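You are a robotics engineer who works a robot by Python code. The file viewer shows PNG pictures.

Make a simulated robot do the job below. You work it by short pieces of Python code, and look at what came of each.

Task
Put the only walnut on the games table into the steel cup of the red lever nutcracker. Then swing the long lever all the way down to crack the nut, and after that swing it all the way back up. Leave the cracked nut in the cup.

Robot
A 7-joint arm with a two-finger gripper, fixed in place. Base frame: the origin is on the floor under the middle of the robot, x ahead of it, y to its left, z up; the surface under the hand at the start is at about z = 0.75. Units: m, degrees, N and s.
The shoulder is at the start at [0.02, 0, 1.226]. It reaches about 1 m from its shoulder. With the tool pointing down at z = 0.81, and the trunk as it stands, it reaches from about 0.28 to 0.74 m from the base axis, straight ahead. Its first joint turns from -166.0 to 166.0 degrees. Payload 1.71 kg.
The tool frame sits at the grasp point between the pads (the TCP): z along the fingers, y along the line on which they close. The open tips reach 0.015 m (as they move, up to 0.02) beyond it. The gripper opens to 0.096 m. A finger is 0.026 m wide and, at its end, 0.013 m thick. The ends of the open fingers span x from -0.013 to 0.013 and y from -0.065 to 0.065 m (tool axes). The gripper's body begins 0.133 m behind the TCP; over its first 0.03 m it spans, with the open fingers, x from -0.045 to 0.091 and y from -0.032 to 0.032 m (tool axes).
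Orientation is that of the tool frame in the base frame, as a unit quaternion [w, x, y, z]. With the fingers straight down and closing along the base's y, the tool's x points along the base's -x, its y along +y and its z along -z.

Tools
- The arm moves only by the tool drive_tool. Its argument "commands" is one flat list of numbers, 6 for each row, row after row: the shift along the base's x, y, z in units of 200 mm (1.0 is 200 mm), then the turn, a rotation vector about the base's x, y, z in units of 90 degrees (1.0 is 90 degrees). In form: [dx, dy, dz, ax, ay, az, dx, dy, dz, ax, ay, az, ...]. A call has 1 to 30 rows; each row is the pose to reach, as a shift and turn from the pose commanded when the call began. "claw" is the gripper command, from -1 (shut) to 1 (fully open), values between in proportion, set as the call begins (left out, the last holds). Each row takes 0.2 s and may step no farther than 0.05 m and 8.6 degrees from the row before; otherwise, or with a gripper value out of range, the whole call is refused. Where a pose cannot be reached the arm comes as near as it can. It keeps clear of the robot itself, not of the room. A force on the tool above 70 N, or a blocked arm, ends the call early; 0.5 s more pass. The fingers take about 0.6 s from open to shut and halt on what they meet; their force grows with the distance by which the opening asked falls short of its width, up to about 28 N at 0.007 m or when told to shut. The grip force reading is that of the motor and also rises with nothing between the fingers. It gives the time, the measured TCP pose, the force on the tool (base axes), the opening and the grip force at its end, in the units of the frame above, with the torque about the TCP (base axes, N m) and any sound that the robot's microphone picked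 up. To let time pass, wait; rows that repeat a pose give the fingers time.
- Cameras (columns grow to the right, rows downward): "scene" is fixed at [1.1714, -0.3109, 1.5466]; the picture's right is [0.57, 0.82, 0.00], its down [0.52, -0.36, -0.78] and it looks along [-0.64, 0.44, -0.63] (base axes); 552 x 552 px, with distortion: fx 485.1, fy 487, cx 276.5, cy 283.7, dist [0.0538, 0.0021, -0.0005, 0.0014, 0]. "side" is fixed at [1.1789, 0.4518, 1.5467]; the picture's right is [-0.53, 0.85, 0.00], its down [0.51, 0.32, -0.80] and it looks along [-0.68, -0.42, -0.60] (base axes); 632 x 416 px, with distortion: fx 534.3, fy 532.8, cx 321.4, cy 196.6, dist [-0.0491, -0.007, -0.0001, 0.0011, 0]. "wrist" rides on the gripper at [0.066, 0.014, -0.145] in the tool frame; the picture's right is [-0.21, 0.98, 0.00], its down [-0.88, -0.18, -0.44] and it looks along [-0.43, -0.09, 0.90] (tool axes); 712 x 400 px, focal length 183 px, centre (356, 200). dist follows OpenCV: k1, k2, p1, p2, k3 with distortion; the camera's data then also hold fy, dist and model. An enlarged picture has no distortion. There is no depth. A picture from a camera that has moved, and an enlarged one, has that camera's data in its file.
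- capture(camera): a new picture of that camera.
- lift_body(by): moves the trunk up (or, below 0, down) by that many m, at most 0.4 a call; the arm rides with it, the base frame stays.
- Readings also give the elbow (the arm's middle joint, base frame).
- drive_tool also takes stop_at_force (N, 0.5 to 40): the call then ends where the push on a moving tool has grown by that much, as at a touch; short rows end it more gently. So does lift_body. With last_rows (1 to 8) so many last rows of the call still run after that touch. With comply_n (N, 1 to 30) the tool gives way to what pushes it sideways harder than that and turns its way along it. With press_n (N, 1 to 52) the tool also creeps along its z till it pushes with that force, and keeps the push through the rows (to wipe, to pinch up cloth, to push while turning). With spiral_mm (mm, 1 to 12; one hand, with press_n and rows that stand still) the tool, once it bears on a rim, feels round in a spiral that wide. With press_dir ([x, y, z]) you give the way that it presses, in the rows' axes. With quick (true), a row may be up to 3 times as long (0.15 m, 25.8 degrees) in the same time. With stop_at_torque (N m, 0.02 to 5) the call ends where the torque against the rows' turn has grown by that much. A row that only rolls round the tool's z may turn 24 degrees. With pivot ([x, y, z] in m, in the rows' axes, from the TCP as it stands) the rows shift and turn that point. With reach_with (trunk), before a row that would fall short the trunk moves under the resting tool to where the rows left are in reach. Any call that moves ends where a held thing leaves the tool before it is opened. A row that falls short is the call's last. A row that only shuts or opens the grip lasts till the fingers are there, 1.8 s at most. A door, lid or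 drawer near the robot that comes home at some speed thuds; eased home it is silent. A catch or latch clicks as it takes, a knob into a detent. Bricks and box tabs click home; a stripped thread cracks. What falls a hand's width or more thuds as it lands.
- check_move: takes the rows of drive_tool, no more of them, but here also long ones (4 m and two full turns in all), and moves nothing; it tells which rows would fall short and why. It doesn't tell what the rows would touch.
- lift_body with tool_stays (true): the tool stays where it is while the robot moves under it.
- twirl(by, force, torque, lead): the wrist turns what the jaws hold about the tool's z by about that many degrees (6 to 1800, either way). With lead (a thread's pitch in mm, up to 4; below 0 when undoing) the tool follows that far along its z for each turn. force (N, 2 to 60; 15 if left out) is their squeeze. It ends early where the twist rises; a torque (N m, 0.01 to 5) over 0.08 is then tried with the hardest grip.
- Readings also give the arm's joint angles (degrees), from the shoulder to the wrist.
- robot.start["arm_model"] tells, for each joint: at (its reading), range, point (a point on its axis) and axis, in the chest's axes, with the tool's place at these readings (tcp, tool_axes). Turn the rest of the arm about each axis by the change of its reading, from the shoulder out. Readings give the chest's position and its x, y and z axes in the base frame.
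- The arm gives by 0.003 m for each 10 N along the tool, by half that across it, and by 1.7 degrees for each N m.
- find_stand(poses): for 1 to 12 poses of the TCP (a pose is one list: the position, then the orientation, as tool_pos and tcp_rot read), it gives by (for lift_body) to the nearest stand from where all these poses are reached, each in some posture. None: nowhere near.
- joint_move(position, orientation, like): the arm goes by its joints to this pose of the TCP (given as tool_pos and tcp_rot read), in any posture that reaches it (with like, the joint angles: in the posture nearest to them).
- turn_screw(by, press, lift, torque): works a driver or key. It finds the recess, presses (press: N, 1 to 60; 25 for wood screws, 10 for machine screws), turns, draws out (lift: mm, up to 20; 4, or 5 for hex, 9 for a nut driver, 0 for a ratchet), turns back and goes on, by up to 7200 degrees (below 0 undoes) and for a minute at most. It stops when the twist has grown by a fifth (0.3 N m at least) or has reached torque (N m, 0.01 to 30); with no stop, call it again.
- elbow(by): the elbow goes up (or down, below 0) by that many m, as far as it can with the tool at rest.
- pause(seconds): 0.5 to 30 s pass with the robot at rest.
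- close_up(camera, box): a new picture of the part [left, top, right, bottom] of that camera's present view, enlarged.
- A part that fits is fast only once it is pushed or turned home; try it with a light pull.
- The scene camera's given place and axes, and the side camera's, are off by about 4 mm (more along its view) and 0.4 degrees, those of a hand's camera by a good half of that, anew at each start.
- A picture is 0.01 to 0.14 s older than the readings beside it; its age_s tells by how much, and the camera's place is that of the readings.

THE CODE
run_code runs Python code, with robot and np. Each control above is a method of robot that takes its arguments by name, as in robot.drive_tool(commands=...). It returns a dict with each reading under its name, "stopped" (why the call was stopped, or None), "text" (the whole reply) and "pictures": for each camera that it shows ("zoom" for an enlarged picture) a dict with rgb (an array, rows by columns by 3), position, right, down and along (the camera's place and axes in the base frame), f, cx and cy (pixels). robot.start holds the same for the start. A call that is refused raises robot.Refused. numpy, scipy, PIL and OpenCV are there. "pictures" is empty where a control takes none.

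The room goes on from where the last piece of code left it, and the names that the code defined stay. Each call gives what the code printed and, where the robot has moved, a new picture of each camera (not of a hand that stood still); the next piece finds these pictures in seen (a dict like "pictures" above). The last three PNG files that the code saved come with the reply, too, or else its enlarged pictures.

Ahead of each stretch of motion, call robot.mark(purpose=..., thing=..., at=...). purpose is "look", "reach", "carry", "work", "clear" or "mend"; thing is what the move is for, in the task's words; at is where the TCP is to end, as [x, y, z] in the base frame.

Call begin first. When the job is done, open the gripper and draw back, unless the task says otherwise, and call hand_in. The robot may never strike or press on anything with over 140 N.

Request:
begin()

```text
The code runs in /workdir/runs/start0.
clock: 0.0
tool_pos: [0.3665, 0.2636, 1.2134]
tcp_rot: [0.001, -0.002, 1.0, 0.001]
wrist_force: [-0.3, -0.7, 0.3]
moment: [0.03, -0.02, 0.02]
grip_width: 0.0961
finger_force: 0.0
joint angles: [-40.1, 9.9, -1.0, 111.0, -0.4, 58.3, 39.2]
elbow: [0.1027, 0.0693, 1.6153]
trunk travel left (down, up): [-0.306, 0.08]
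chest position: [0.0211, 0.0004, 1.2254]
chest axes: [[0.9999, 0.0002, -0.0166], [-0.0002, 1.0, -0.0001], [0.0166, 0.0001, 0.9999]]
at 0 s; pictures: scene, wrist, side
```

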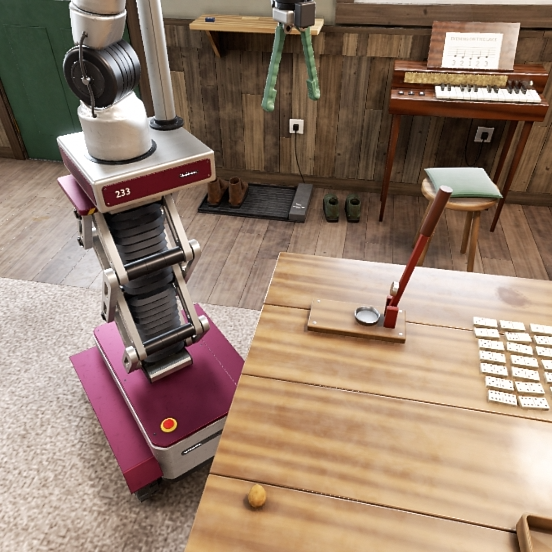

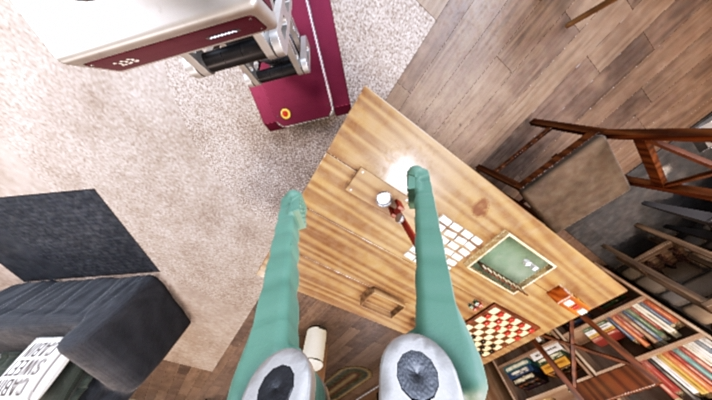

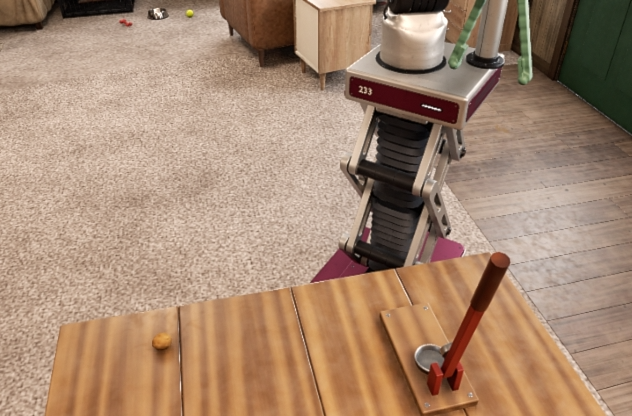

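```python
print(robot.start.keys())
print(robot.start['arm_model'])
for k,v in robot.start['pictures'].items(): print(k,{a:b for a,b in v.items() if a!='rgb'})
from PIL import Image
def cu(cam,box,name):
    r=robot.close_up(camera=cam,box=box)
    p=r['pictures']['zoom']
    Image.fromarray(p['rgb']).save(name)
    print(name,p['rgb'].shape,{a:b for a,b in p.items() if a!='rgb'})
    return p
z1=cu('scene',[295,175,475,355],'z1.png')
z2=cu('side',[365,240,541,416],'z2.png')
z3=cu('wrist',[330,150,450,270],'z3.png')
```

```text
dict_keys(['stopped', 'text', 'clock', 'tool_pos', 'tcp_rot', 'wrist_force', 'moment', 'grip_width', 'finger_force', 'joint angles', 'elbow', 'trunk travel left (down, up)', 'chest position', 'chest axes', 'pictures', 'arm_model'])
{'at': [-40.1, 9.93, -1.05, 111.02, -0.42, 58.3, 39.24], 'range': [[-164.0, 164.0], [-84.0, 118.0], [-147.0, 147.0], [2.0, 147.0], [-164.0, 164.0], [-115.0, 115.0], [-172.0, 172.0]], 'point': [[0.0025, -0.0001, -0.1689], [-0.0003, -0.0001, 0.0005], [0.0136, 0.0133, 0.1197], [0.0758, 0.0685, 0.3917], [0.1635, 0.1393, 0.3706], [0.3184, 0.2631, 0.2552], [0.3207, 0.2631, 0.1852]], 'axis': [[0.0166, 0.0001, -0.9999], [-0.6441, 0.7649, -0.0106], [0.1155, 0.111, 0.9871], [-0.6302, 0.7764, -0.0135], [0.6753, 0.5393, -0.5031], [-0.6329, 0.774, -0.0198], [0.0326, 0.0011, -0.9995]], 'slides': [False, False, False, False, False, False, False], 'tcp': [0.3268, 0.2633, -0.0017], 'tool_axes': [[-0.9995, -0.0008, -0.0326], [-0.0008, 1.0, 0.001], [0.0326, 0.0011, -0.9995]]}
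scene {'position': array([ 1.1714, -0.3109,  1.5466]), 'right': array([0.5652, 0.8249, 0.    ]), 'down': array([ 0.5209, -0.3569, -0.7754]), 'along': array([-0.6396,  0.4383, -0.6315]), 'f': 485.1, 'cx': 276.5, 'cy': 283.7, 'fy': 487.0, 'dist': array([ 0.0538,  0.0021, -0.0005,  0.0014,  0.    ]), 'model': 'radial', 'age_s': 0.096}
wrist {'position': array([0.3005, 0.2754, 1.3569]), 'right': array([0.2053, 0.9787, 0.0012]), 'down': array([ 0.877 , -0.1845,  0.4437]), 'along': array([ 0.4344, -0.09  , -0.8962]), 'f': 182.9, 'cx': 356.0, 'cy': 200.0, 'age_s': 0.031}
side {'position': array([1.1789, 0.4518, 1.5467]), 'right': array([-0.5257,  0.8506,  0.    ]), 'down': array([ 0.5112,  0.316 , -0.7993]), 'along': array([-0.6799, -0.4202, -0.601 ]), 'f': 534.3, 'cx': 321.4, 'cy': 196.6, 'fy': 532.8, 'dist': array([-0.0491, -0.007 , -0.0001,  0.0011,  0.    ]), 'model': 'radial', 'age_s': 0.085}
z1.png (552, 552, 3) {'position': array([ 1.1714, -0.3109,  1.5466]), 'right': array([0.5652, 0.8249, 0.    ]), 'down': array([ 0.5209, -0.3569, -0.7754]), 'along': array([-0.6396,  0.4383, -0.6315]), 'f': 1496.9, 'cx': -55.5, 'cy': 333.0, 'age_s': 0.096}
z2.png (415, 632, 3) {'position': array([1.1789, 0.4518, 1.5467]), 'right': array([-0.5257,  0.8506,  0.    ]), 'down': array([ 0.5112,  0.316 , -0.7993]), 'along': array([-0.6799, -0.4202, -0.601 ]), 'f': 1229.1, 'cx': 8.9, 'cy': -100.2, 'age_s': 0.085}
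z3.png (400, 712, 3) {'position': array([0.3005, 0.2754, 1.3569]), 'right': array([0.2053, 0.9787, 0.0012]), 'down': array([ 0.877 , -0.1845,  0.4437]), 'along': array([ 0.4344, -0.09  , -0.8962]), 'f': 609.7, 'cx': 242.7, 'cy': 166.7, 'age_s': 0.031}
at 0 s; pictures: z1.png, z2.png, z3.png
```

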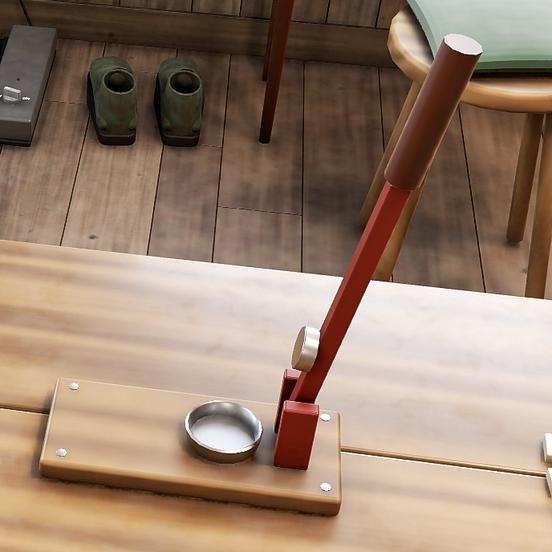

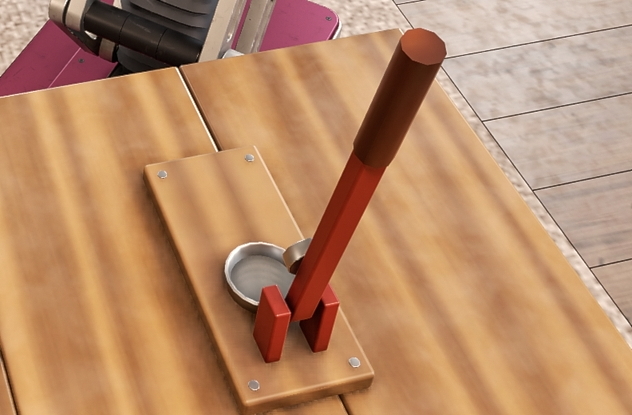

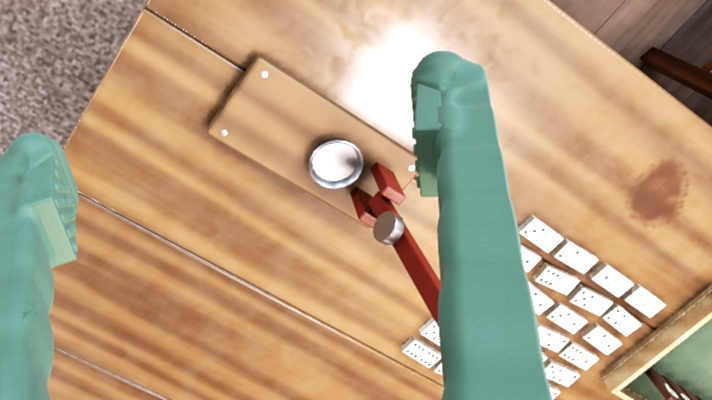

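```python
z4=cu('scene',[335,262,425,352],'z4.png')
z5=cu('side',[392,330,502,402],'z5.png')
z6=cu('wrist',[360,180,424,230],'z6.png')
```

```text
z4.png (552, 552, 3) {'position': array([ 1.1714, -0.3109,  1.5466]), 'right': array([0.5652, 0.8249, 0.    ]), 'down': array([ 0.5209, -0.3569, -0.7754]), 'along': array([-0.6396,  0.4383, -0.6315]), 'f': 2991.1, 'cx': -358.9, 'cy': 133.0, 'age_s': 0.096}
z5.png (415, 632, 3) {'position': array([1.1789, 0.4518, 1.5467]), 'right': array([-0.5257,  0.8506,  0.    ]), 'down': array([ 0.5112,  0.316 , -0.7993]), 'along': array([-0.6799, -0.4202, -0.601 ]), 'f': 2978.8, 'cx': -391.2, 'cy': -748.8, 'age_s': 0.085}
z6.png (400, 712, 3) {'position': array([0.3005, 0.2754, 1.3569]), 'right': array([0.2053, 0.9787, 0.0012]), 'down': array([ 0.877 , -0.1845,  0.4437]), 'along': array([ 0.4344, -0.09  , -0.8962]), 'f': 1463.2, 'cx': 68.0, 'cy': 160.0, 'age_s': 0.031}
at 0 s; pictures: z4.png, z5.png, z6.png
```

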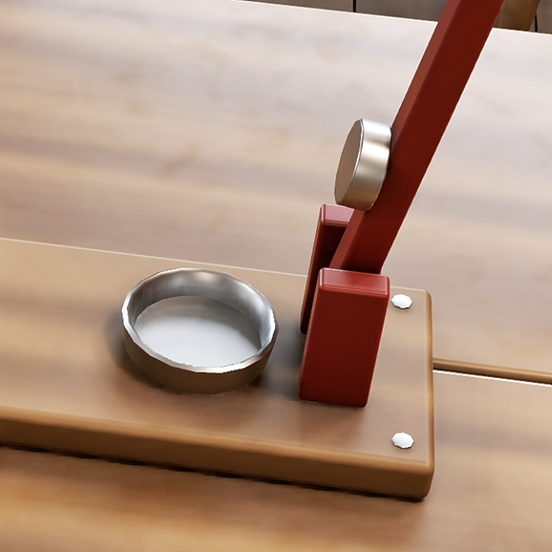

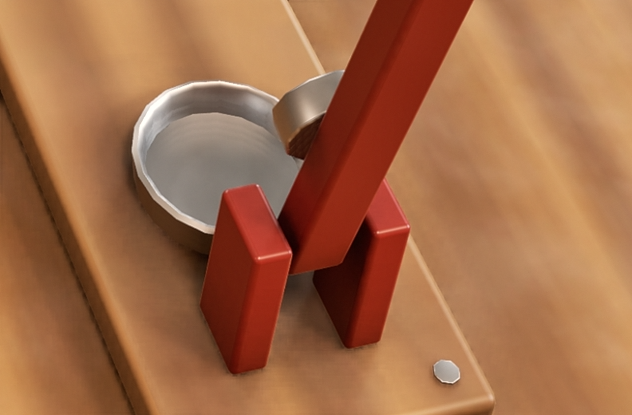

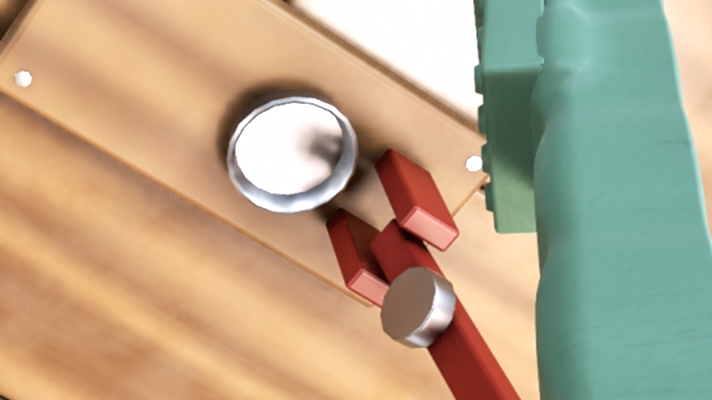

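```python
z7=cu('scene',[227,465,287,525],'z7.png')
z8=cu('side',[122,315,202,368],'z8.png')
z9=cu('wrist',[235,245,305,290],'z9.png')
```

```text
z7.png (552, 552, 3) {'position': array([ 1.1714, -0.3109,  1.5466]), 'right': array([0.5652, 0.8249, 0.    ]), 'down': array([ 0.5209, -0.3569, -0.7754]), 'along': array([-0.6396,  0.4383, -0.6315]), 'f': 4494.9, 'cx': 456.4, 'cy': -1655.0, 'age_s': 0.096}
z8.png (415, 632, 3) {'position': array([1.1789, 0.4518, 1.5467]), 'right': array([-0.5257,  0.8506,  0.    ]), 'down': array([ 0.5112,  0.316 , -0.7993]), 'along': array([-0.6799, -0.4202, -0.601 ]), 'f': 4037.2, 'cx': 1534.1, 'cy': -902.1, 'age_s': 0.085}
z9.png (400, 712, 3) {'position': array([0.3005, 0.2754, 1.3569]), 'right': array([0.2053, 0.9787, 0.0012]), 'down': array([ 0.877 , -0.1845,  0.4437]), 'along': array([ 0.4344, -0.09  , -0.8962]), 'f': 1625.8, 'cx': 1120.4, 'cy': -400.0, 'age_s': 0.031}
at 0 s; pictures: z7.png, z8.png, z9.png
```

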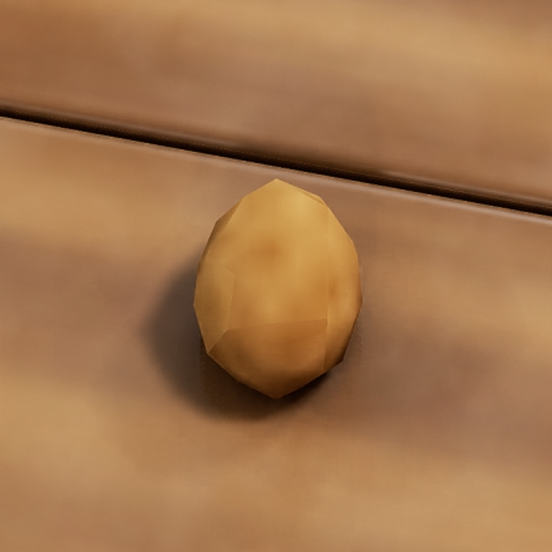

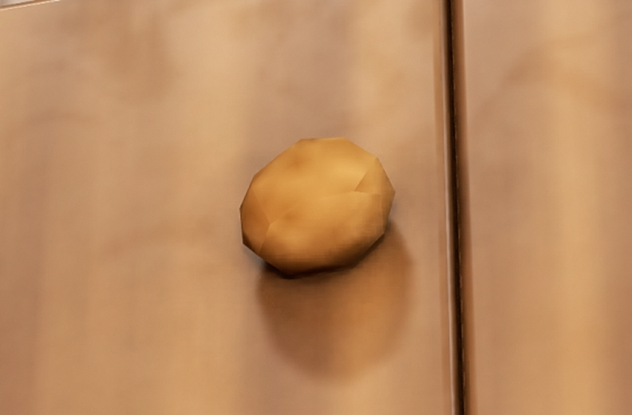

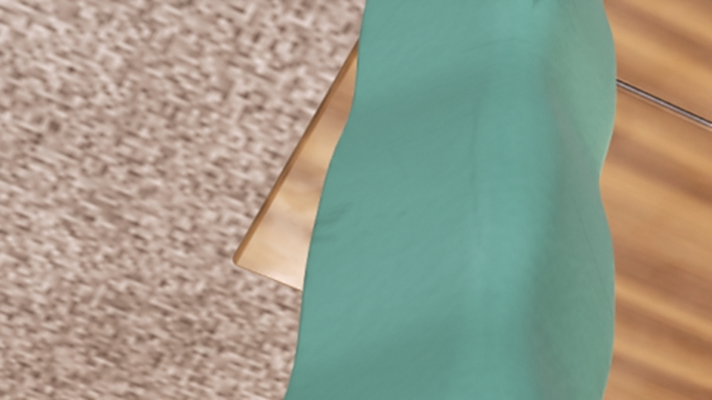

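```python
np.set_printoptions(precision=4,suppress=True,linewidth=160)
def ray(p,u,v):
    d=np.array(p['along'])+np.array(p['right'])*(u-p['cx'])/p['f']+np.array(p['down'])*(v-p['cy'])/p.get('fy',p['f'])
    return np.array(p['position']),d/np.linalg.norm(d)
def tri(*obs):
    A=np.zeros((3,3));b=np.zeros(3);rs=[ray(*o) for o in obs]
    for o,d in rs:
        M=np.eye(3)-np.outer(d,d);A+=M;b+=M@o
    x=np.linalg.solve(A,b)
    return x,np.array([np.linalg.norm(np.cross(x-o,d)) for o,d in rs])
def onz(p,u,v,z):
    o,d=ray(p,u,v);return o+d*(z-o[2])/d[2]
def proj(p,x):
    d=np.array(x)-p['position'];z=d@p['along']
    return np.array([p['cx']+p['f']*(d@p['right'])/z,p['cy']+p.get('fy',p['f'])*(d@p['down'])/z])
F={
'scr_far_-y':[(z1,61,452.5),(z2,162.5,174.5),(z3,224.5,132.5)],
'scr_far_+y':[(z1,74,386),(z2,249.5,158),(z3,264.5,74.5)],
'scr_near_-y':[(z4,402.5,440),(z2,254,385)],
'scr_near_+y':[(z4,401.5,301),(z5,446.5,371.5),(z6,474,163)],
'cup_rim':[(z4,199.5,320),(z6,293,154.5),(z5,217,160)],
'handle_top':[(z1,463,44),(z2,423.5,46.5)],
'nut':[(z7,278,288),(z8,317,207)],
'cheekA_out_back':[(z4,389,293),(z5,256,259)],
'cheekA_out_front':[(z4,319,287),(z5,223,191),(z6,347,286)],
'cheekA_in_front':[(z4,321,268),(z5,257,184),(z6,360,269)],
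'cheekA_in_back':[(z4,389,276),(z5,291,252)],
'cheekB_out_front':[(z4,322,204),(z5,386,180)],
'cheekA_foot_back':[(z4,366,407),(z5,233,374)],
'cheekA_foot_front':[(z4,300,399),(z5,200,306)],
'anvil_face':[(z4,348,163),(z6,408,302)],
}
P={}
for k,o in F.items():
    P[k],e=tri(*o);print(k,P[k],e)
```

```text
scr_far_-y [0.5481 0.2113 0.7697] [0.0088 0.0025 0.0078]
scr_far_+y [0.495  0.2647 0.7704] [0.0095 0.0027 0.0084]
scr_near_-y [0.6945 0.347  0.7825] [0.0014 0.0014]
scr_near_+y [0.6315 0.4006 0.7695] [0.0102 0.0024 0.0085]
cup_rim [0.605  0.3195 0.7809] [0.0102 0.0082 0.0041]
handle_top [0.6885 0.393  1.1185] [0.0005 0.0005]
nut [ 0.8181 -0.1082  0.7672] [0.001 0.001]
cheekA_out_back [0.6754 0.3475 0.8388] [0.001 0.001]
cheekA_out_front [0.6482 0.3311 0.8247] [0.0093 0.0021 0.008 ]
cheekA_in_front [0.6412 0.3382 0.8249] [0.0098 0.0018 0.0086]
cheekA_in_back [0.6683 0.3547 0.8381] [0.0012 0.0012]
cheekB_out_front [0.6244 0.3678 0.8317] [0.0011 0.0011]
cheekA_foot_back [0.6752 0.3479 0.7831] [0.0015 0.0015]
cheekA_foot_front [0.6588 0.3313 0.7825] [0.0011 0.0011]
anvil_face [0.635  0.3518 0.8634] [0.0086 0.0086]
at 0 s; pictures: none, as the robot has not moved
```

```python
z10=cu('scene',[235,5,345,115],'z10.png')
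z11=cu('side',[420,0,560,92],'z11.png')
z12=cu('wrist',[270,75,450,225],'z12.png')
```

```text
z10.png (552, 552, 3) {'position': array([ 1.1714, -0.3109,  1.5466]), 'right': array([0.5652, 0.8249, 0.    ]), 'down': array([ 0.5209, -0.3569, -0.7754]), 'along': array([-0.6396,  0.4383, -0.6315]), 'f': 2453.0, 'cx': 208.8, 'cy': 1386.5, 'age_s': 0.096}
z11.png (415, 632, 3) {'position': array([1.1789, 0.4518, 1.5467]), 'right': array([-0.5257,  0.8506,  0.    ]), 'down': array([ 0.5112,  0.316 , -0.7993]), 'along': array([-0.6799, -0.4202, -0.601 ]), 'f': 2327.3, 'cx': -427.5, 'cy': 873.3, 'age_s': 0.085}
z12.png (400, 712, 3) {'position': array([0.3005, 0.2754, 1.3569]), 'right': array([0.2053, 0.9787, 0.0012]), 'down': array([ 0.877 , -0.1845,  0.4437]), 'along': array([ 0.4344, -0.09  , -0.8962]), 'f': 487.7, 'cx': 345.3, 'cy': 333.3, 'age_s': 0.031}
at 0 s; pictures: z10.png, z11.png, z12.png
```

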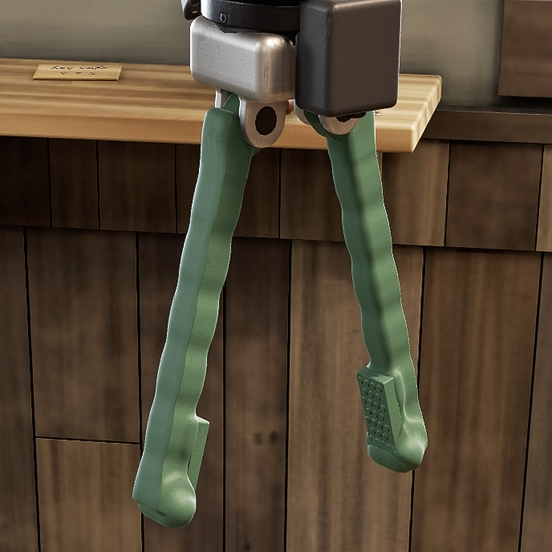

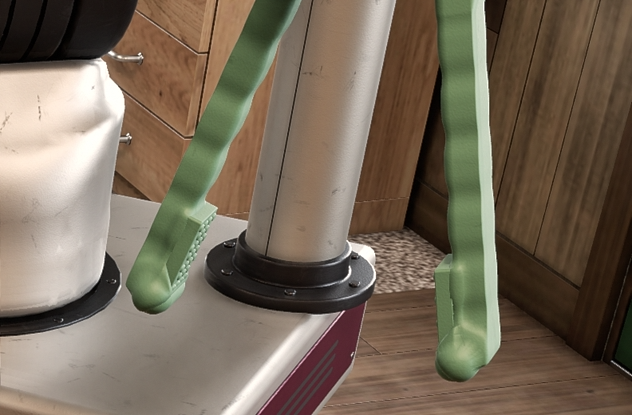

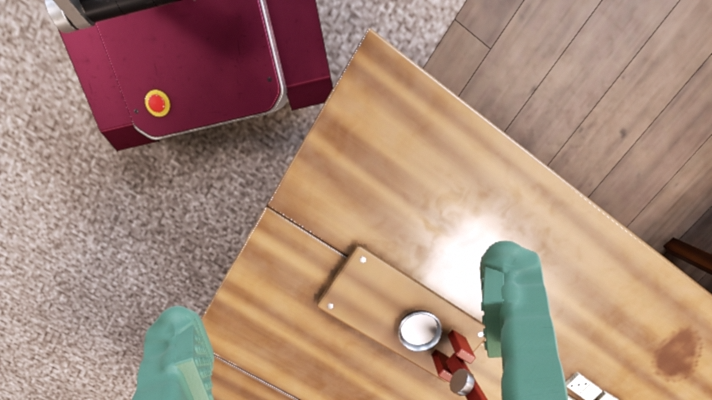

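```python
z13=cu('scene',[200,240,350,390],'z13.png')
z14=cu('side',[275,205,515,363],'z14.png')
z15=cu('side',[40,260,280,416],'z15.png')
```

```text
z13.png (552, 552, 3) {'position': array([ 1.1714, -0.3109,  1.5466]), 'right': array([0.5652, 0.8249, 0.    ]), 'down': array([ 0.5209, -0.3569, -0.7754]), 'along': array([-0.6396,  0.4383, -0.6315]), 'f': 1787.3, 'cx': 281.6, 'cy': 161.4, 'age_s': 0.096}
z14.png (415, 632, 3) {'position': array([1.1789, 0.4518, 1.5467]), 'right': array([-0.5257,  0.8506,  0.    ]), 'down': array([ 0.5112,  0.316 , -0.7993]), 'along': array([-0.6799, -0.4202, -0.601 ]), 'f': 1382.0, 'cx': 123.3, 'cy': -21.8, 'age_s': 0.085}
z15.png (415, 632, 3) {'position': array([1.1789, 0.4518, 1.5467]), 'right': array([-0.5257,  0.8506,  0.    ]), 'down': array([ 0.5112,  0.316 , -0.7993]), 'along': array([-0.6799, -0.4202, -0.601 ]), 'f': 1363.0, 'cx': 737.8, 'cy': -162.0, 'age_s': 0.085}
at 0 s; pictures: z13.png, z14.png, z15.png
```

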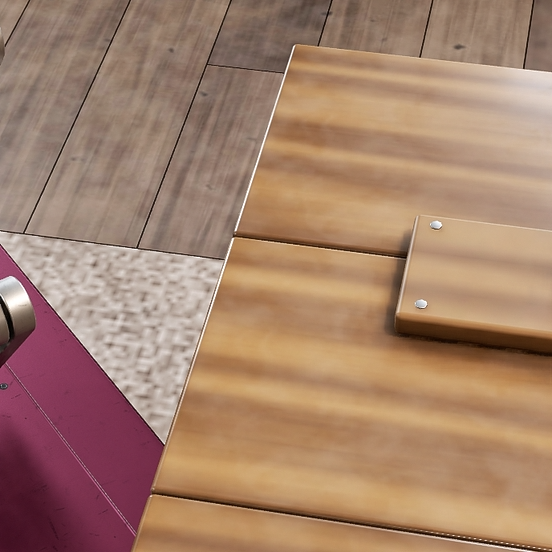

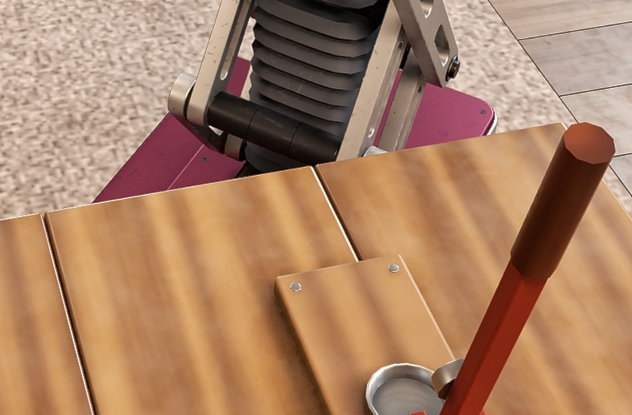

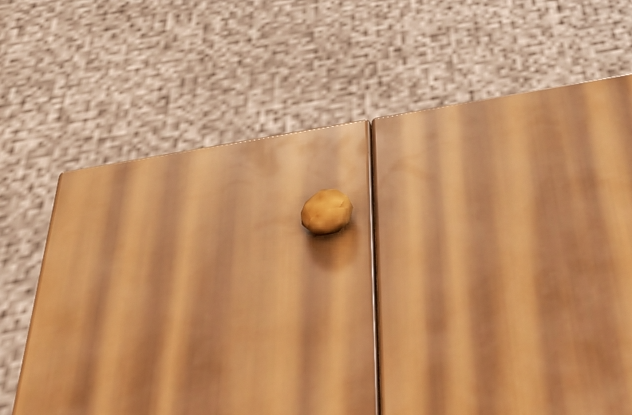

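```python
from scipy.spatial.transform import Rotation as R
from scipy.optimize import least_squares
z16=cu('scene',[175,440,285,550],'z16.png')
F.update({
'tab_corner':[(z13,294,44.5),(z14,563,122.5),(z12,369,29)],
'tab_s1':[(z13,233,236.5),(z14,313.5,166),(z12,267,205.5)],
'tab_s2':[(z13,151,492),(z14,44,212.5)],
'tipA':[(z10,169,512),(z11,153,300)],
'tipB':[(z10,399,458),(z11,458,364)],
})
for k in ['tab_corner','tab_s1','tab_s2','tipA','tipB','scr_far_-y','scr_far_+y','scr_near_+y']:
    print(k,tri(*F[k][:2]), onz(*F[k][2],0.75) if len(F[k])>2 else '')
for s in (-1,1):
    t=np.array([0.3665,0.2636+s*0.0585,1.2134-0.012]);print(proj(z10,t),proj(z11,t),proj(z12,t))
```

```text
z16.png (552, 552, 3) {'position': array([ 1.1714, -0.3109,  1.5466]), 'right': array([0.5652, 0.8249, 0.    ]), 'down': array([ 0.5209, -0.3569, -0.7754]), 'along': array([-0.6396,  0.4383, -0.6315]), 'f': 2451.1, 'cx': 509.7, 'cy': -775.0, 'age_s': 0.096}
tab_corner (array([0.2701, 0.3184, 0.764 ]), array([0.0007, 0.0007])) [0.2473 0.313  0.75  ]
tab_s1 (array([0.4223, 0.1635, 0.7606]), array([0.0002, 0.0002])) [0.4034 0.1563 0.75  ]
tab_s2 (array([0.576 , 0.0068, 0.7577]), array([0.0002, 0.0002])) 
tipA (array([0.3854, 0.2101, 1.2083]), array([0.0035, 0.0035])) 
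tipB (array([0.3878, 0.3198, 1.2097]), array([0.0026, 0.0026])) 
scr_far_-y (array([0.559 , 0.2128, 0.7807]), array([0.0003, 0.0003])) [0.5503 0.2037 0.75  ]
scr_far_+y (array([0.5076, 0.2656, 0.7823]), array([0.0001, 0.0001])) [0.4953 0.2583 0.75  ]
scr_near_+y (array([0.6427, 0.3993, 0.7839]), array([0.0012, 0.0012])) [0.6349 0.3983 0.75  ]
[133.9004 527.6302] [157.9655 287.7748] [190.2281 338.4943]
[372.0471 469.8359] [477.7157 358.0845] [521.1428 274.5667]
at 0 s; pictures: z16.png
```

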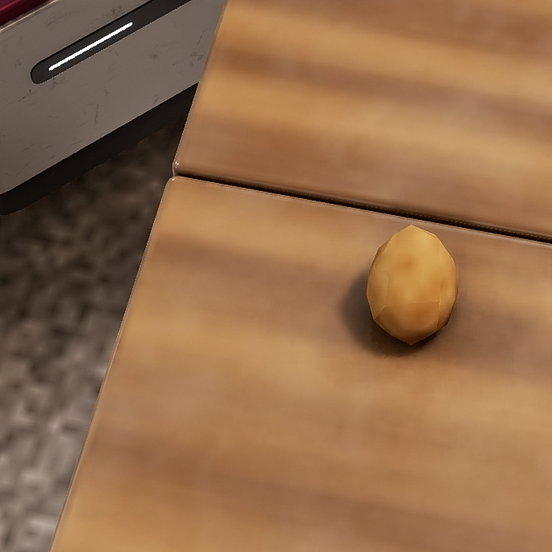

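```python
F['tab_s3']=[(z16,174,174),(z15,371,120)]
for p in (z1,z4,z7,z10,z13,z16): p['cam']='scene'
for p in (z2,z5,z8,z11,z14,z15): p['cam']='side'
for p in (z3,z6,z9,z12): p['cam']='wrist'
CI={'scene':0,'side':1,'wrist':2}
corr=np.zeros((3,6))
def fix(p,c=None):
    c=(corr if c is None else c)[CI[p['cam']]]
    M=np.array([p['right'],p['down'],p['along']]).T
    M2=M@R.from_rotvec(c[3:]).as_matrix()
    q=dict(p);q['position']=np.array(p['position'])+M@c[:3];q['right'],q['down'],q['along']=M2.T
    return q
known={'tipA':(np.array([0.3665,0.2636-0.056,1.2134-0.010]),np.array([.002,.003,.003])),
       'tipB':(np.array([0.3665,0.2636+0.056,1.2134-0.010]),np.array([.002,.003,.003]))}
planes=[['tab_corner','tab_s1','tab_s2','tab_s3'],['scr_far_-y','scr_far_+y','scr_near_-y','scr_near_+y'],
        ['cheekA_out_back','cheekA_out_front','cheekA_in_front','cheekA_in_back']]
sig={'cup_rim':0.002,'nut':0.001,'tipA':0.0015,'tipB':0.0015,'cheekB_out_front':0.01,'anvil_face':0.001}
def bundle():
    global corr
    keys=list(F)
    x0=np.concatenate([corr.ravel()]+[tri(*[(fix(o[0]),o[1],o[2]) for o in F[k]])[0] if len(F[k])>1 else known[k][0] for k in keys])
    def res(x):
        c=x[:18].reshape(3,6);X=dict(zip(keys,x[18:].reshape(-1,3)));r=[]
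        for i in range(3):
            s=1 if i<2 else .6
            r+=list(c[i,:3]/(np.array([.004,.004,.007])*s))+list(c[i,3:]/(np.radians(.4)*s))
        for k in keys:
            for p,u,v in F[k]:
                q=fix(p,c);d=np.linalg.norm(X[k]-q['position'])
                r+=list((proj(q,X[k])-[u,v])/q['f']*d/sig.get(k,0.0007))
            if k in known: r+=list((X[k]-known[k][0])/known[k][1])
        for pl in planes:
            z=np.array([X[k][2] for k in pl]);r+=list((z-z.mean())/0.0004)
        return np.array(r)
    s=least_squares(res,x0,x_scale=0.01)
    corr=s.x[:18].reshape(3,6);X=dict(zip(keys,s.x[18:].reshape(-1,3)))
    cov=np.linalg.inv(s.jac.T@s.jac);sd=np.sqrt(np.diag(cov))[18:].reshape(-1,3)
    print('cost',s.cost,len(s.fun));print(corr[:,:3],np.degrees(corr[:,3:]))
    for k,d in zip(keys,sd): print(k,X[k],d)
    return X
X=bundle()
```

```text
cost 6.719539631079933 136
[[-0.0041  0.0005  0.0044]
 [ 0.0012 -0.0012 -0.0036]
 [ 0.0014 -0.     -0.0037]] [[-0.1123 -0.4844  0.0084]
 [ 0.1309  0.0357  0.067 ]
 [ 0.0271  0.1657 -0.026 ]]
scr_far_-y [0.5433 0.2087 0.767 ] [0.0022 0.002  0.0032]
scr_far_+y [0.4895 0.2624 0.767 ] [0.0022 0.002  0.0032]
scr_near_-y [0.68   0.3455 0.7669] [0.0023 0.0022 0.0032]
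scr_near_+y [0.6261 0.3992 0.7669] [0.0023 0.0023 0.0032]
cup_rim [0.5999 0.3175 0.7783] [0.0026 0.0024 0.0037]
handle_top [0.673  0.3931 1.1081] [0.0021 0.002  0.002 ]
nut [ 0.8106 -0.1158  0.7602] [0.003  0.0028 0.0036]
cheekA_out_back [0.6599 0.3464 0.823 ] [0.0023 0.0021 0.0029]
cheekA_out_front [0.6432 0.3294 0.8228] [0.0022 0.0021 0.0029]
cheekA_in_front [0.6361 0.3365 0.8228] [0.0022 0.0021 0.0029]
cheekA_in_back [0.6528 0.3536 0.8229] [0.0023 0.0021 0.0029]
cheekB_out_front [0.6077 0.3672 0.8158] [0.0123 0.0082 0.0148]
cheekA_foot_back [0.66   0.3466 0.7672] [0.0024 0.0022 0.0033]
cheekA_foot_front [0.6435 0.3296 0.7669] [0.0024 0.0022 0.0033]
anvil_face [0.6301 0.3484 0.8624] [0.0023 0.0022 0.0029]
tab_corner [0.2452 0.3165 0.7467] [0.0029 0.0022 0.0035]
tab_s1 [0.4036 0.1583 0.7466] [0.0024 0.0021 0.0035]
tab_s2 [ 0.5629 -0.0006  0.7467] [0.0024 0.0023 0.0035]
tipA [0.367  0.2069 1.2024] [0.0017 0.0018 0.0019]
tipB [0.3671 0.319  1.2025] [0.0017 0.0019 0.0019]
tab_s3 [ 0.7237 -0.1599  0.7467] [0.0027 0.0029 0.0035]
at 0 s; pictures: none, as the robot has not moved
```

```python
def cu(cam,box,name):
    r=robot.close_up(camera=cam,box=[int(b) for b in box])
    p=r['pictures']['zoom'];p['cam']=cam
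    Image.fromarray(p['rgb']).save(name)
    return p
z17=cu('scene',[293,68,333,108],'z17.png')
z18=cu('side',[430,36,490,76],'z18.png')
z19=cu('wrist',[270,150,450,250],'z19.png')
```

```text
at 0 s; pictures: z17.png, z18.png, z19.png
```

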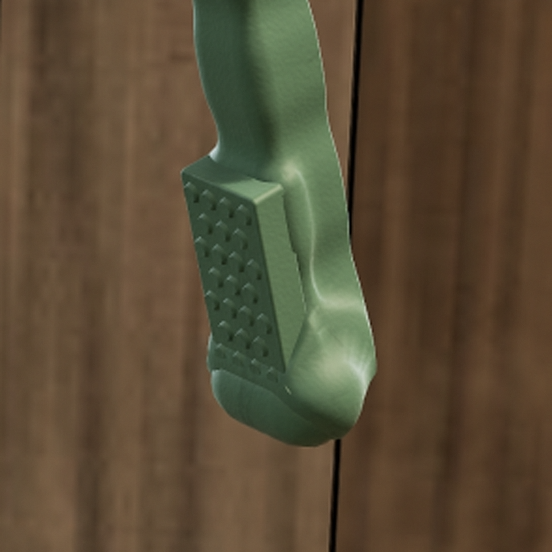

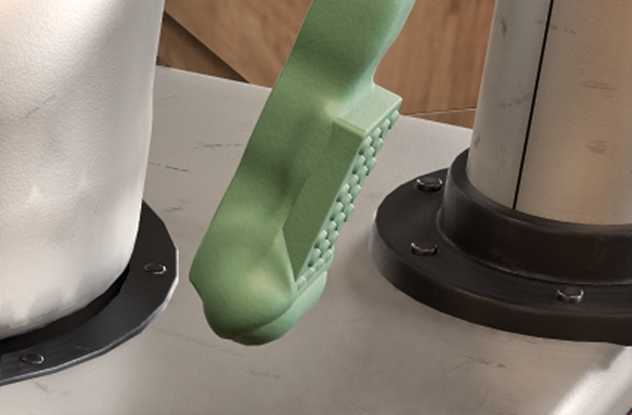

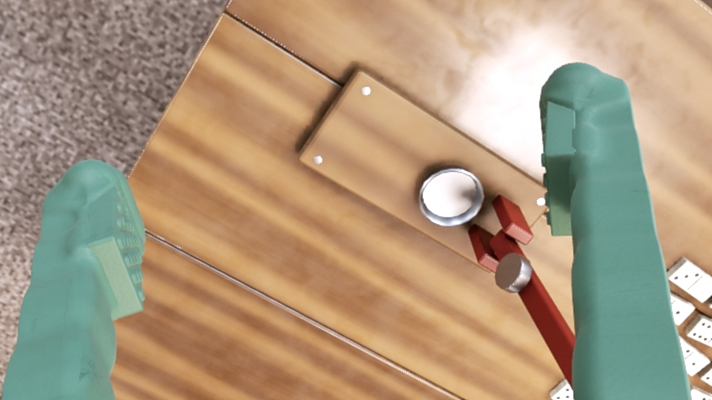

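```python
def onplane(p,u,v,n,d):
    o,r=ray(fix(p),u,v);n=np.array(n);return o+r*(d-o@n)/(r@n)
T0=np.array(robot.start['tool_pos'])
for nm,o,dx in [('B top +x',(z17,256,203),.009),('B top -x',(z17,182,174),-.009),('B bot +x',(z17,288,385),.009),('B bot -x',(z17,214,360),-.009),('B tip',(z17,310,446),.006),
             ('A top +x',(z18,363,136),.009),('A top -x',(z18,402,98),-.009),('A bot +x',(z18,296,288),.009),('A tip',(z18,245,345),.006)]:
    print(nm,onplane(*o,[1,0,0],T0[0]+dx)-T0)
# nut ellipsoid fit to silhouettes
s7=[(276,179),(322,198),(352,240),(362,290),(356,325),(343,362),(277,398),(235,380),(207,351),(194,304),(200,262),(216,221),(245,197)]
s8=[(299,139),(345,138),(377,156),(395,192),(384,234),(352,264),(290,276),(265,261),(243,242),(240,208),(254,175),(275,158)]
def sil_res(x,obs):
    c=x[:3];Rm=R.from_euler('ZY',[x[3],x[7]]).as_matrix();S=np.diag(1/x[4:7])@Rm.T;r=[]
    for p,pts in obs:
        q=fix(p)
        for u,v in pts:
            o,d=ray(q,u,v);o=S@(o-c);d=S@d;d/=np.linalg.norm(d)
            r.append((np.linalg.norm(np.cross(o,d))-1)*16)
    r.append((x[5]-x[6])*300);r.append(x[7]*3)
    return r
s=least_squares(sil_res,np.r_[X['nut'],-.5,.02,.015,.015,0],args=([(z7,s7),(z8,s8)],),x_scale=[.01]*3+[1]+[.01]*3+[1])
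print(s.x,np.degrees(s.x[[3,7]]),s.cost)
def Rt(yaw,tilt):
    # fingers down, leaning outward (along yaw) by tilt
    return R.from_euler('z',yaw,degrees=True)*R.from_euler('y',-tilt,degrees=True)*R.from_euler('y',180,degrees=True)
def q_(r): x,y,z,w=r.as_quat();return [w,x,y,z]
def r_(q): return R.from_quat([q[1],q[2],q[3],q[0]])
e=np.array([1,1,0])/2**.5;n=np.array([-1,1,0])/2**.5;up=np.array([0,0,1.])
H=e*0.6997+n*-0.1985+up*0.811
def lev(a,r): a=np.radians(a);return H+r*(-e*np.cos(a)+up*np.sin(a))
for t in (0,10,15,20,25,30):
    print(t,Rt(0,t).apply([0,0,1]))
    for nm,ps in [('nut',[list(X['nut']+[0,0,.008])+q_(Rt(-30,t))]),('nut above',[list(X['nut']+[0,0,.08])+q_(Rt(-30,t))]),('cup',[[.6,.3185,.8]+q_(Rt(45,t))]),('lev up',[list(lev(100,.27))+q_(Rt(45,t))]),('lev dn',[list(lev(0,.27))+q_(Rt(45,t))])]:
        r=robot.find_stand(poses=[[float(a) for a in p] for p in ps]);print('  ',nm,r['text'][:150])
```

```text
B top +x [0.009  0.0399 0.023 ]
B top -x [-0.009   0.04    0.0225]
B bot +x [ 0.009   0.0471 -0.0042]
B bot -x [-0.009   0.0471 -0.0054]
B tip [ 0.006   0.0541 -0.0153]
A top +x [ 0.009  -0.0416  0.0232]
A top -x [-0.009  -0.0416  0.0233]
A bot +x [ 0.009  -0.0481 -0.003 ]
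A tip [ 0.006  -0.0558 -0.0153]
[ 0.8105 -0.1157  0.76   -0.5907  0.0179  0.0151  0.0168  0.0222] [-33.8441   1.2733] 1.7338247993893954
0 [ 0.  0. -1.]
   nut by: None
   nut above by: None
   cup by: -0.1
   lev up by: None
   lev dn by: 0.0
10 [ 0.1736  0.     -0.9848]
   nut by: None
   nut above by: None
   cup by: -0.1
   lev up by: None
   lev dn by: 0.0
15 [ 0.2588  0.     -0.9659]
   nut by: None
   nut above by: None
   cup by: -0.1
   lev up by: 0.0
   lev dn by: 0.0
20 [ 0.342   0.     -0.9397]
   nut by: None
   nut above by: None
   cup by: -0.1
   lev up by: 0.0
   lev dn by: 0.0
25 [ 0.4226  0.     -0.9063]
   nut by: -0.2
   nut above by: -0.1
   cup by: 0.0
   lev up by: 0.0
   lev dn by: 0.0
30 [ 0.5    0.    -0.866]
   nut by: -0.2
   nut above by: -0.1
   cup by: 0.0
   lev up by: 0.0
   lev dn by: 0.0
at 0 s; pictures: scene, wrist, side
```

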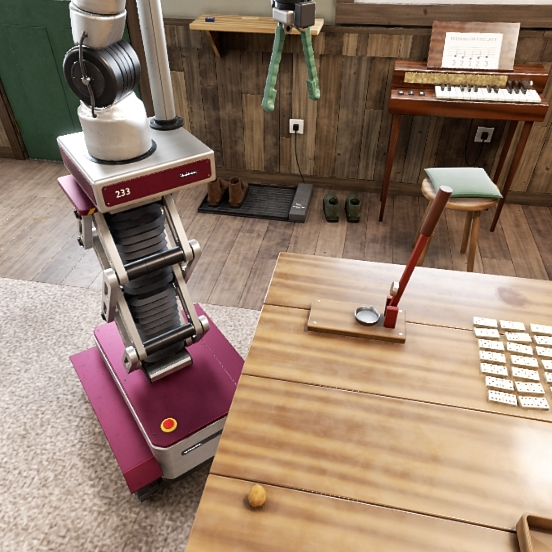

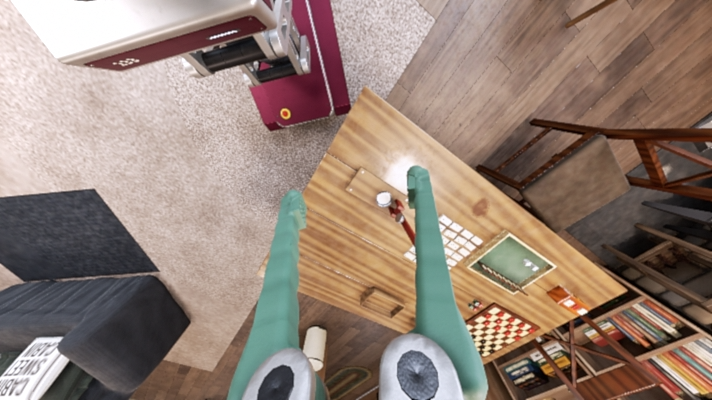

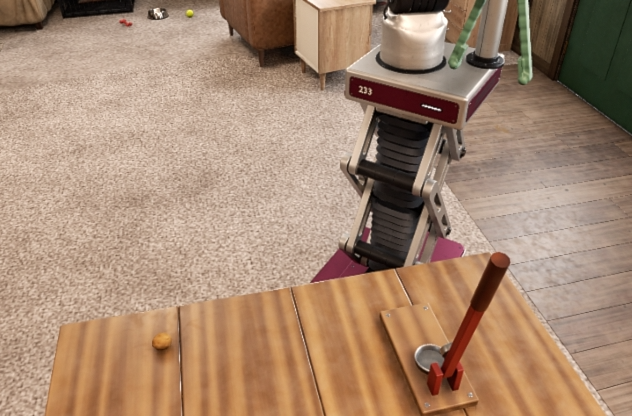

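```python
AM=robot.start['arm_model']
def fk(q,cp=None,ca=None):
    cp=np.array(robot.start['chest position']) if cp is None else np.array(cp)
    ca=np.array(robot.start['chest axes']).T if ca is None else np.array(ca).T
    Rr=np.eye(3);t=np.zeros(3);pts=[]
    for i in range(7):
        p=np.array(AM['point'][i]);a=np.array(AM['axis'][i]);a=a/np.linalg.norm(a)
        pts.append(cp+ca@(Rr@p+t))
        Ri=R.from_rotvec(a*np.radians(q[i]-AM['at'][i])).as_matrix()
        t=t+Rr@(p-Ri@p);Rr=Rr@Ri
    return cp+ca@(Rr@np.array(AM['tcp'])+t),R.from_matrix(ca@Rr@np.array(AM['tool_axes']).T),np.array(pts)
print(fk(AM['at'])[0],q_(fk(AM['at'])[1]))
def ik(p,r,dz,q0=None):
    q0=np.array(AM['at'] if q0 is None else q0,float);cp=np.array(robot.start['chest position'])+[0,0,dz]
    def f(q):
        a,b,_=fk(q,cp);return np.r_[(a-p)*1000,(b*r.inv()).as_rotvec()*200,q[2]*.01]
    s=least_squares(f,q0,bounds=np.array(AM['range']).T);return s.x,np.linalg.norm(s.fun[:6])
for dz in (-.1,-.15,-.2):
    print(dz)
    for nm,p,r in [('nut25',X['nut']+[0,0,.006],Rt(-30,25)),('nut30',X['nut']+[0,0,.006],Rt(-30,30)),('nut35',X['nut']+[0,0,.006],Rt(-30,35)),('cup',np.array([.6,.3185,.795]),Rt(45,30)),('up',lev(100,.27),Rt(45,30)),('70',lev(70,.27),Rt(45,20)),('40',lev(40,.27),Rt(45,10)),('dn',lev(0,.27),Rt(45,0))]:
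        q,err=ik(p,r,dz);print('  ',nm,q.round(0),round(err,1))
```

```text
[0.3478 0.2638 1.2182] [np.float64(0.008002150470224586), np.float64(-0.0004967734354359125), np.float64(0.9999677437463301), np.float64(0.00047986548044852526)]
-0.1
   nut25 [  5.  79.  -0.  47. -19.  33.  39.] 0.0
   nut30 [  4.  77.  -0.  54. -31.  25.  51.] 0.0
   nut35 [  4.  75.  -0.  60. -51.  19.  71.] 0.0
   cup [-25.  58.   0.  97. -71. -10.  53.] 0.0
   up [-28.  43.   0.  69.  13.  39. -25.] 0.0
   70 [-25.  30.   0.  93.  11.  39. -27.] 0.0
   40 [-22.  27.   0. 111.   7.  32. -29.] 0.0
   dn [-21.  46.   0. 117.  -0.  17. -24.] 0.0
-0.15
   nut25 [  5.  73.  -0.  51. -18.  35.  38.] 0.0
   nut30 [  4.  71.  -0.  58. -29.  27.  49.] 0.0
   nut35 [  4.  70.  -0.  63. -46.  21.  66.] 0.0
   cup [ -25.   52.    0.   99.   86.   10. -104.] 0.0
   up [-28.  41.   0.  64.  12.  46. -23.] 0.0
   70 [-25.  27.   0.  89.   9.  46. -25.] 0.0
   40 [-22.  23.   0. 108.   6.  40. -27.] 0.0
   dn [-21.  39.   0. 117.  -0.  23. -24.] 0.0
-0.2
   nut25 [  5.  68.  -0.  52. -17.  38.  36.] 0.0
   nut30 [  4.  66.  -0.  60. -26.  29.  46.] 0.0
   nut35 [  4.  65.  -0.  65. -41.  23.  60.] 0.0
   cup [-25.  46.   0. 100.  61.  11. -78.] 0.0
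   up [-28.  41.   0.  57.  10.  54. -21.] 0.0
   70 [-25.  25.  -0.  83.   8.  53. -24.] 0.0
   40 [-22.  19.   0. 105.   5.  47. -26.] 0.0
   dn [-21.  33.   0. 117.  -0.  30. -24.] 0.0
at 0 s; pictures: none, as the robot has not moved
```

```python
from scipy.spatial.transform import Slerp
S={'p':np.array(robot.start['tool_pos']),'r':r_(robot.start['tcp_rot'])}
def rows_(poses):
    out=[]
    for p,r in poses:
        out+=list((np.array(p)-S['p'])/0.2)+list((r*S['r'].inv()).as_rotvec()/(np.pi/2))
    return [float(a) for a in out]
def show(r):
    print({k:r[k] for k in r if k not in('pictures','text','chest axes')});print(r['text'][:300] if r['stopped'] else '')
def go(poses,**kw):
    r=robot.drive_tool(commands=rows_(poses),**kw)
    if r['stopped'] or 'comply_n' in kw or 'press_n' in kw: S['p']=np.array(r['tool_pos']);S['r']=r_(r['tcp_rot'])
    else: S['p']=np.array(poses[-1][0]);S['r']=poses[-1][1]
    S['last']=r;print(r['text']);return r
def ease(t): return 0.35*t+0.65*(3*t*t-2*t**3)
def bez(ctrl,r1,N,p0=None,r0=None,rot_end=1.0):
    c=[S['p'] if p0 is None else p0]+[np.array(a,float) for a in ctrl];sl=Slerp([0,1],R.concatenate([S['r'] if r0 is None else r0,r1]));out=[]
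    for i in range(1,N+1):
        t=ease(i/N);b=list(c)
        while len(b)>1: b=[(1-t)*u+t*v for u,v in zip(b,b[1:])]
        out.append((b[0],sl(min(1,t/rot_end))))
    return out
Rn=Rt(-30,25);zn=Rn.apply([0,0,1])
pre=X['nut']-zn*0.075
robot.mark(purpose='reach',thing='walnut',at=[float(a) for a in X['nut']-zn*0.006])
r=robot.lift_body(by=-0.2);print(r['text'])
S['p']=np.array(r['tool_pos']);S['r']=r_(r['tcp_rot'])
path=bez([pre-zn*0.15],Rn,22)
c=robot.check_move(commands=rows_(path));print(c['text'])
print(max(np.linalg.norm(a[0]-b[0]) for a,b in zip(path,path[1:])))
```

```text
clock: 3.0
tool_pos: [0.3657, 0.262, 1.0133]
tcp_rot: [0.0, -0.002, 1.0, 0.001]
wrist_force: [0.2, -0.4, 0.4]
moment: [-0.01, 0.02, -0.01]
grip_width: 0.0961
finger_force: 0.0
joint angles: [-39.5, 10.1, -0.9, 110.6, -0.4, 58.5, 38.8]
elbow: [0.1023, 0.0666, 1.4144]
trunk travel left (down, up): [-0.106, 0.28]
chest position: [0.0169, -0.0003, 1.027]
chest axes: [[0.9999, 0.0002, -0.0167], [-0.0002, 1.0, -0.0001], [0.0167, 0.0001, 0.9999]]
every row is in reach
0.029621763813721055
at 3 s; pictures: scene, wrist, side
```

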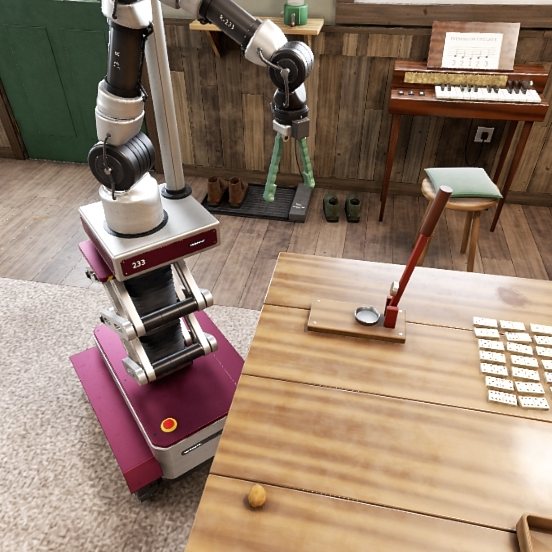

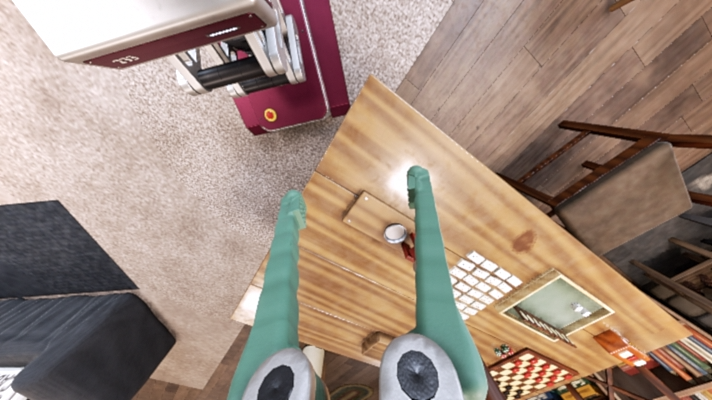

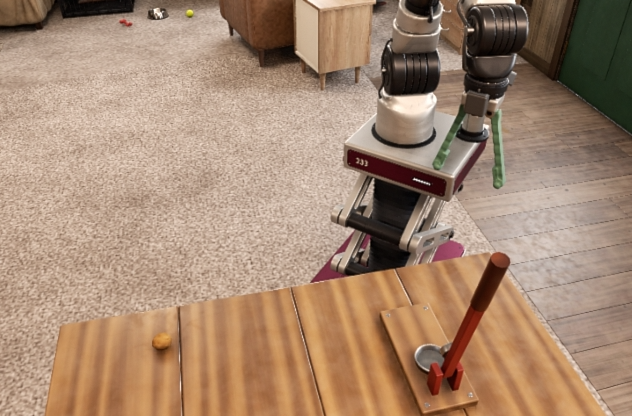

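```python
z20=cu('wrist',[300,165,460,265],'z20.png')
path=bez([pre-zn*0.15],Rn,18)
r=go(path,claw=0.25)
z21=cu('wrist',[260,110,452,240],'z21.png')
z22=cu('side',[90,260,250,380],'z22.png')
```

```text
clock: 7.6
tool_pos: [0.7297, -0.0673, 0.9631]
tcp_rot: [0.209, 0.253, 0.943, -0.055]
wrist_force: [-0.3, -0.2, 0.5]
moment: [-0.01, 0.01, -0.01]
grip_width: 0.0601
finger_force: 0.1
joint angles: [-8.8, 38.4, -16.7, 78.6, -1.4, 40.8, 28.7]
elbow: [0.2981, 0.0317, 1.3255]
joints allow a turn about the tool's z of: [180.0, -230.0]
trunk travel left (down, up): [-0.106, 0.28]
chest position: [0.0169, -0.0004, 1.0271]
chest axes: [[0.9999, 0.0002, -0.0167], [-0.0002, 1.0, 0.0], [0.0167, 0.0, 0.9999]]
at 8 s; pictures: scene, wrist, side, z20.png, z21.png, z22.png
```

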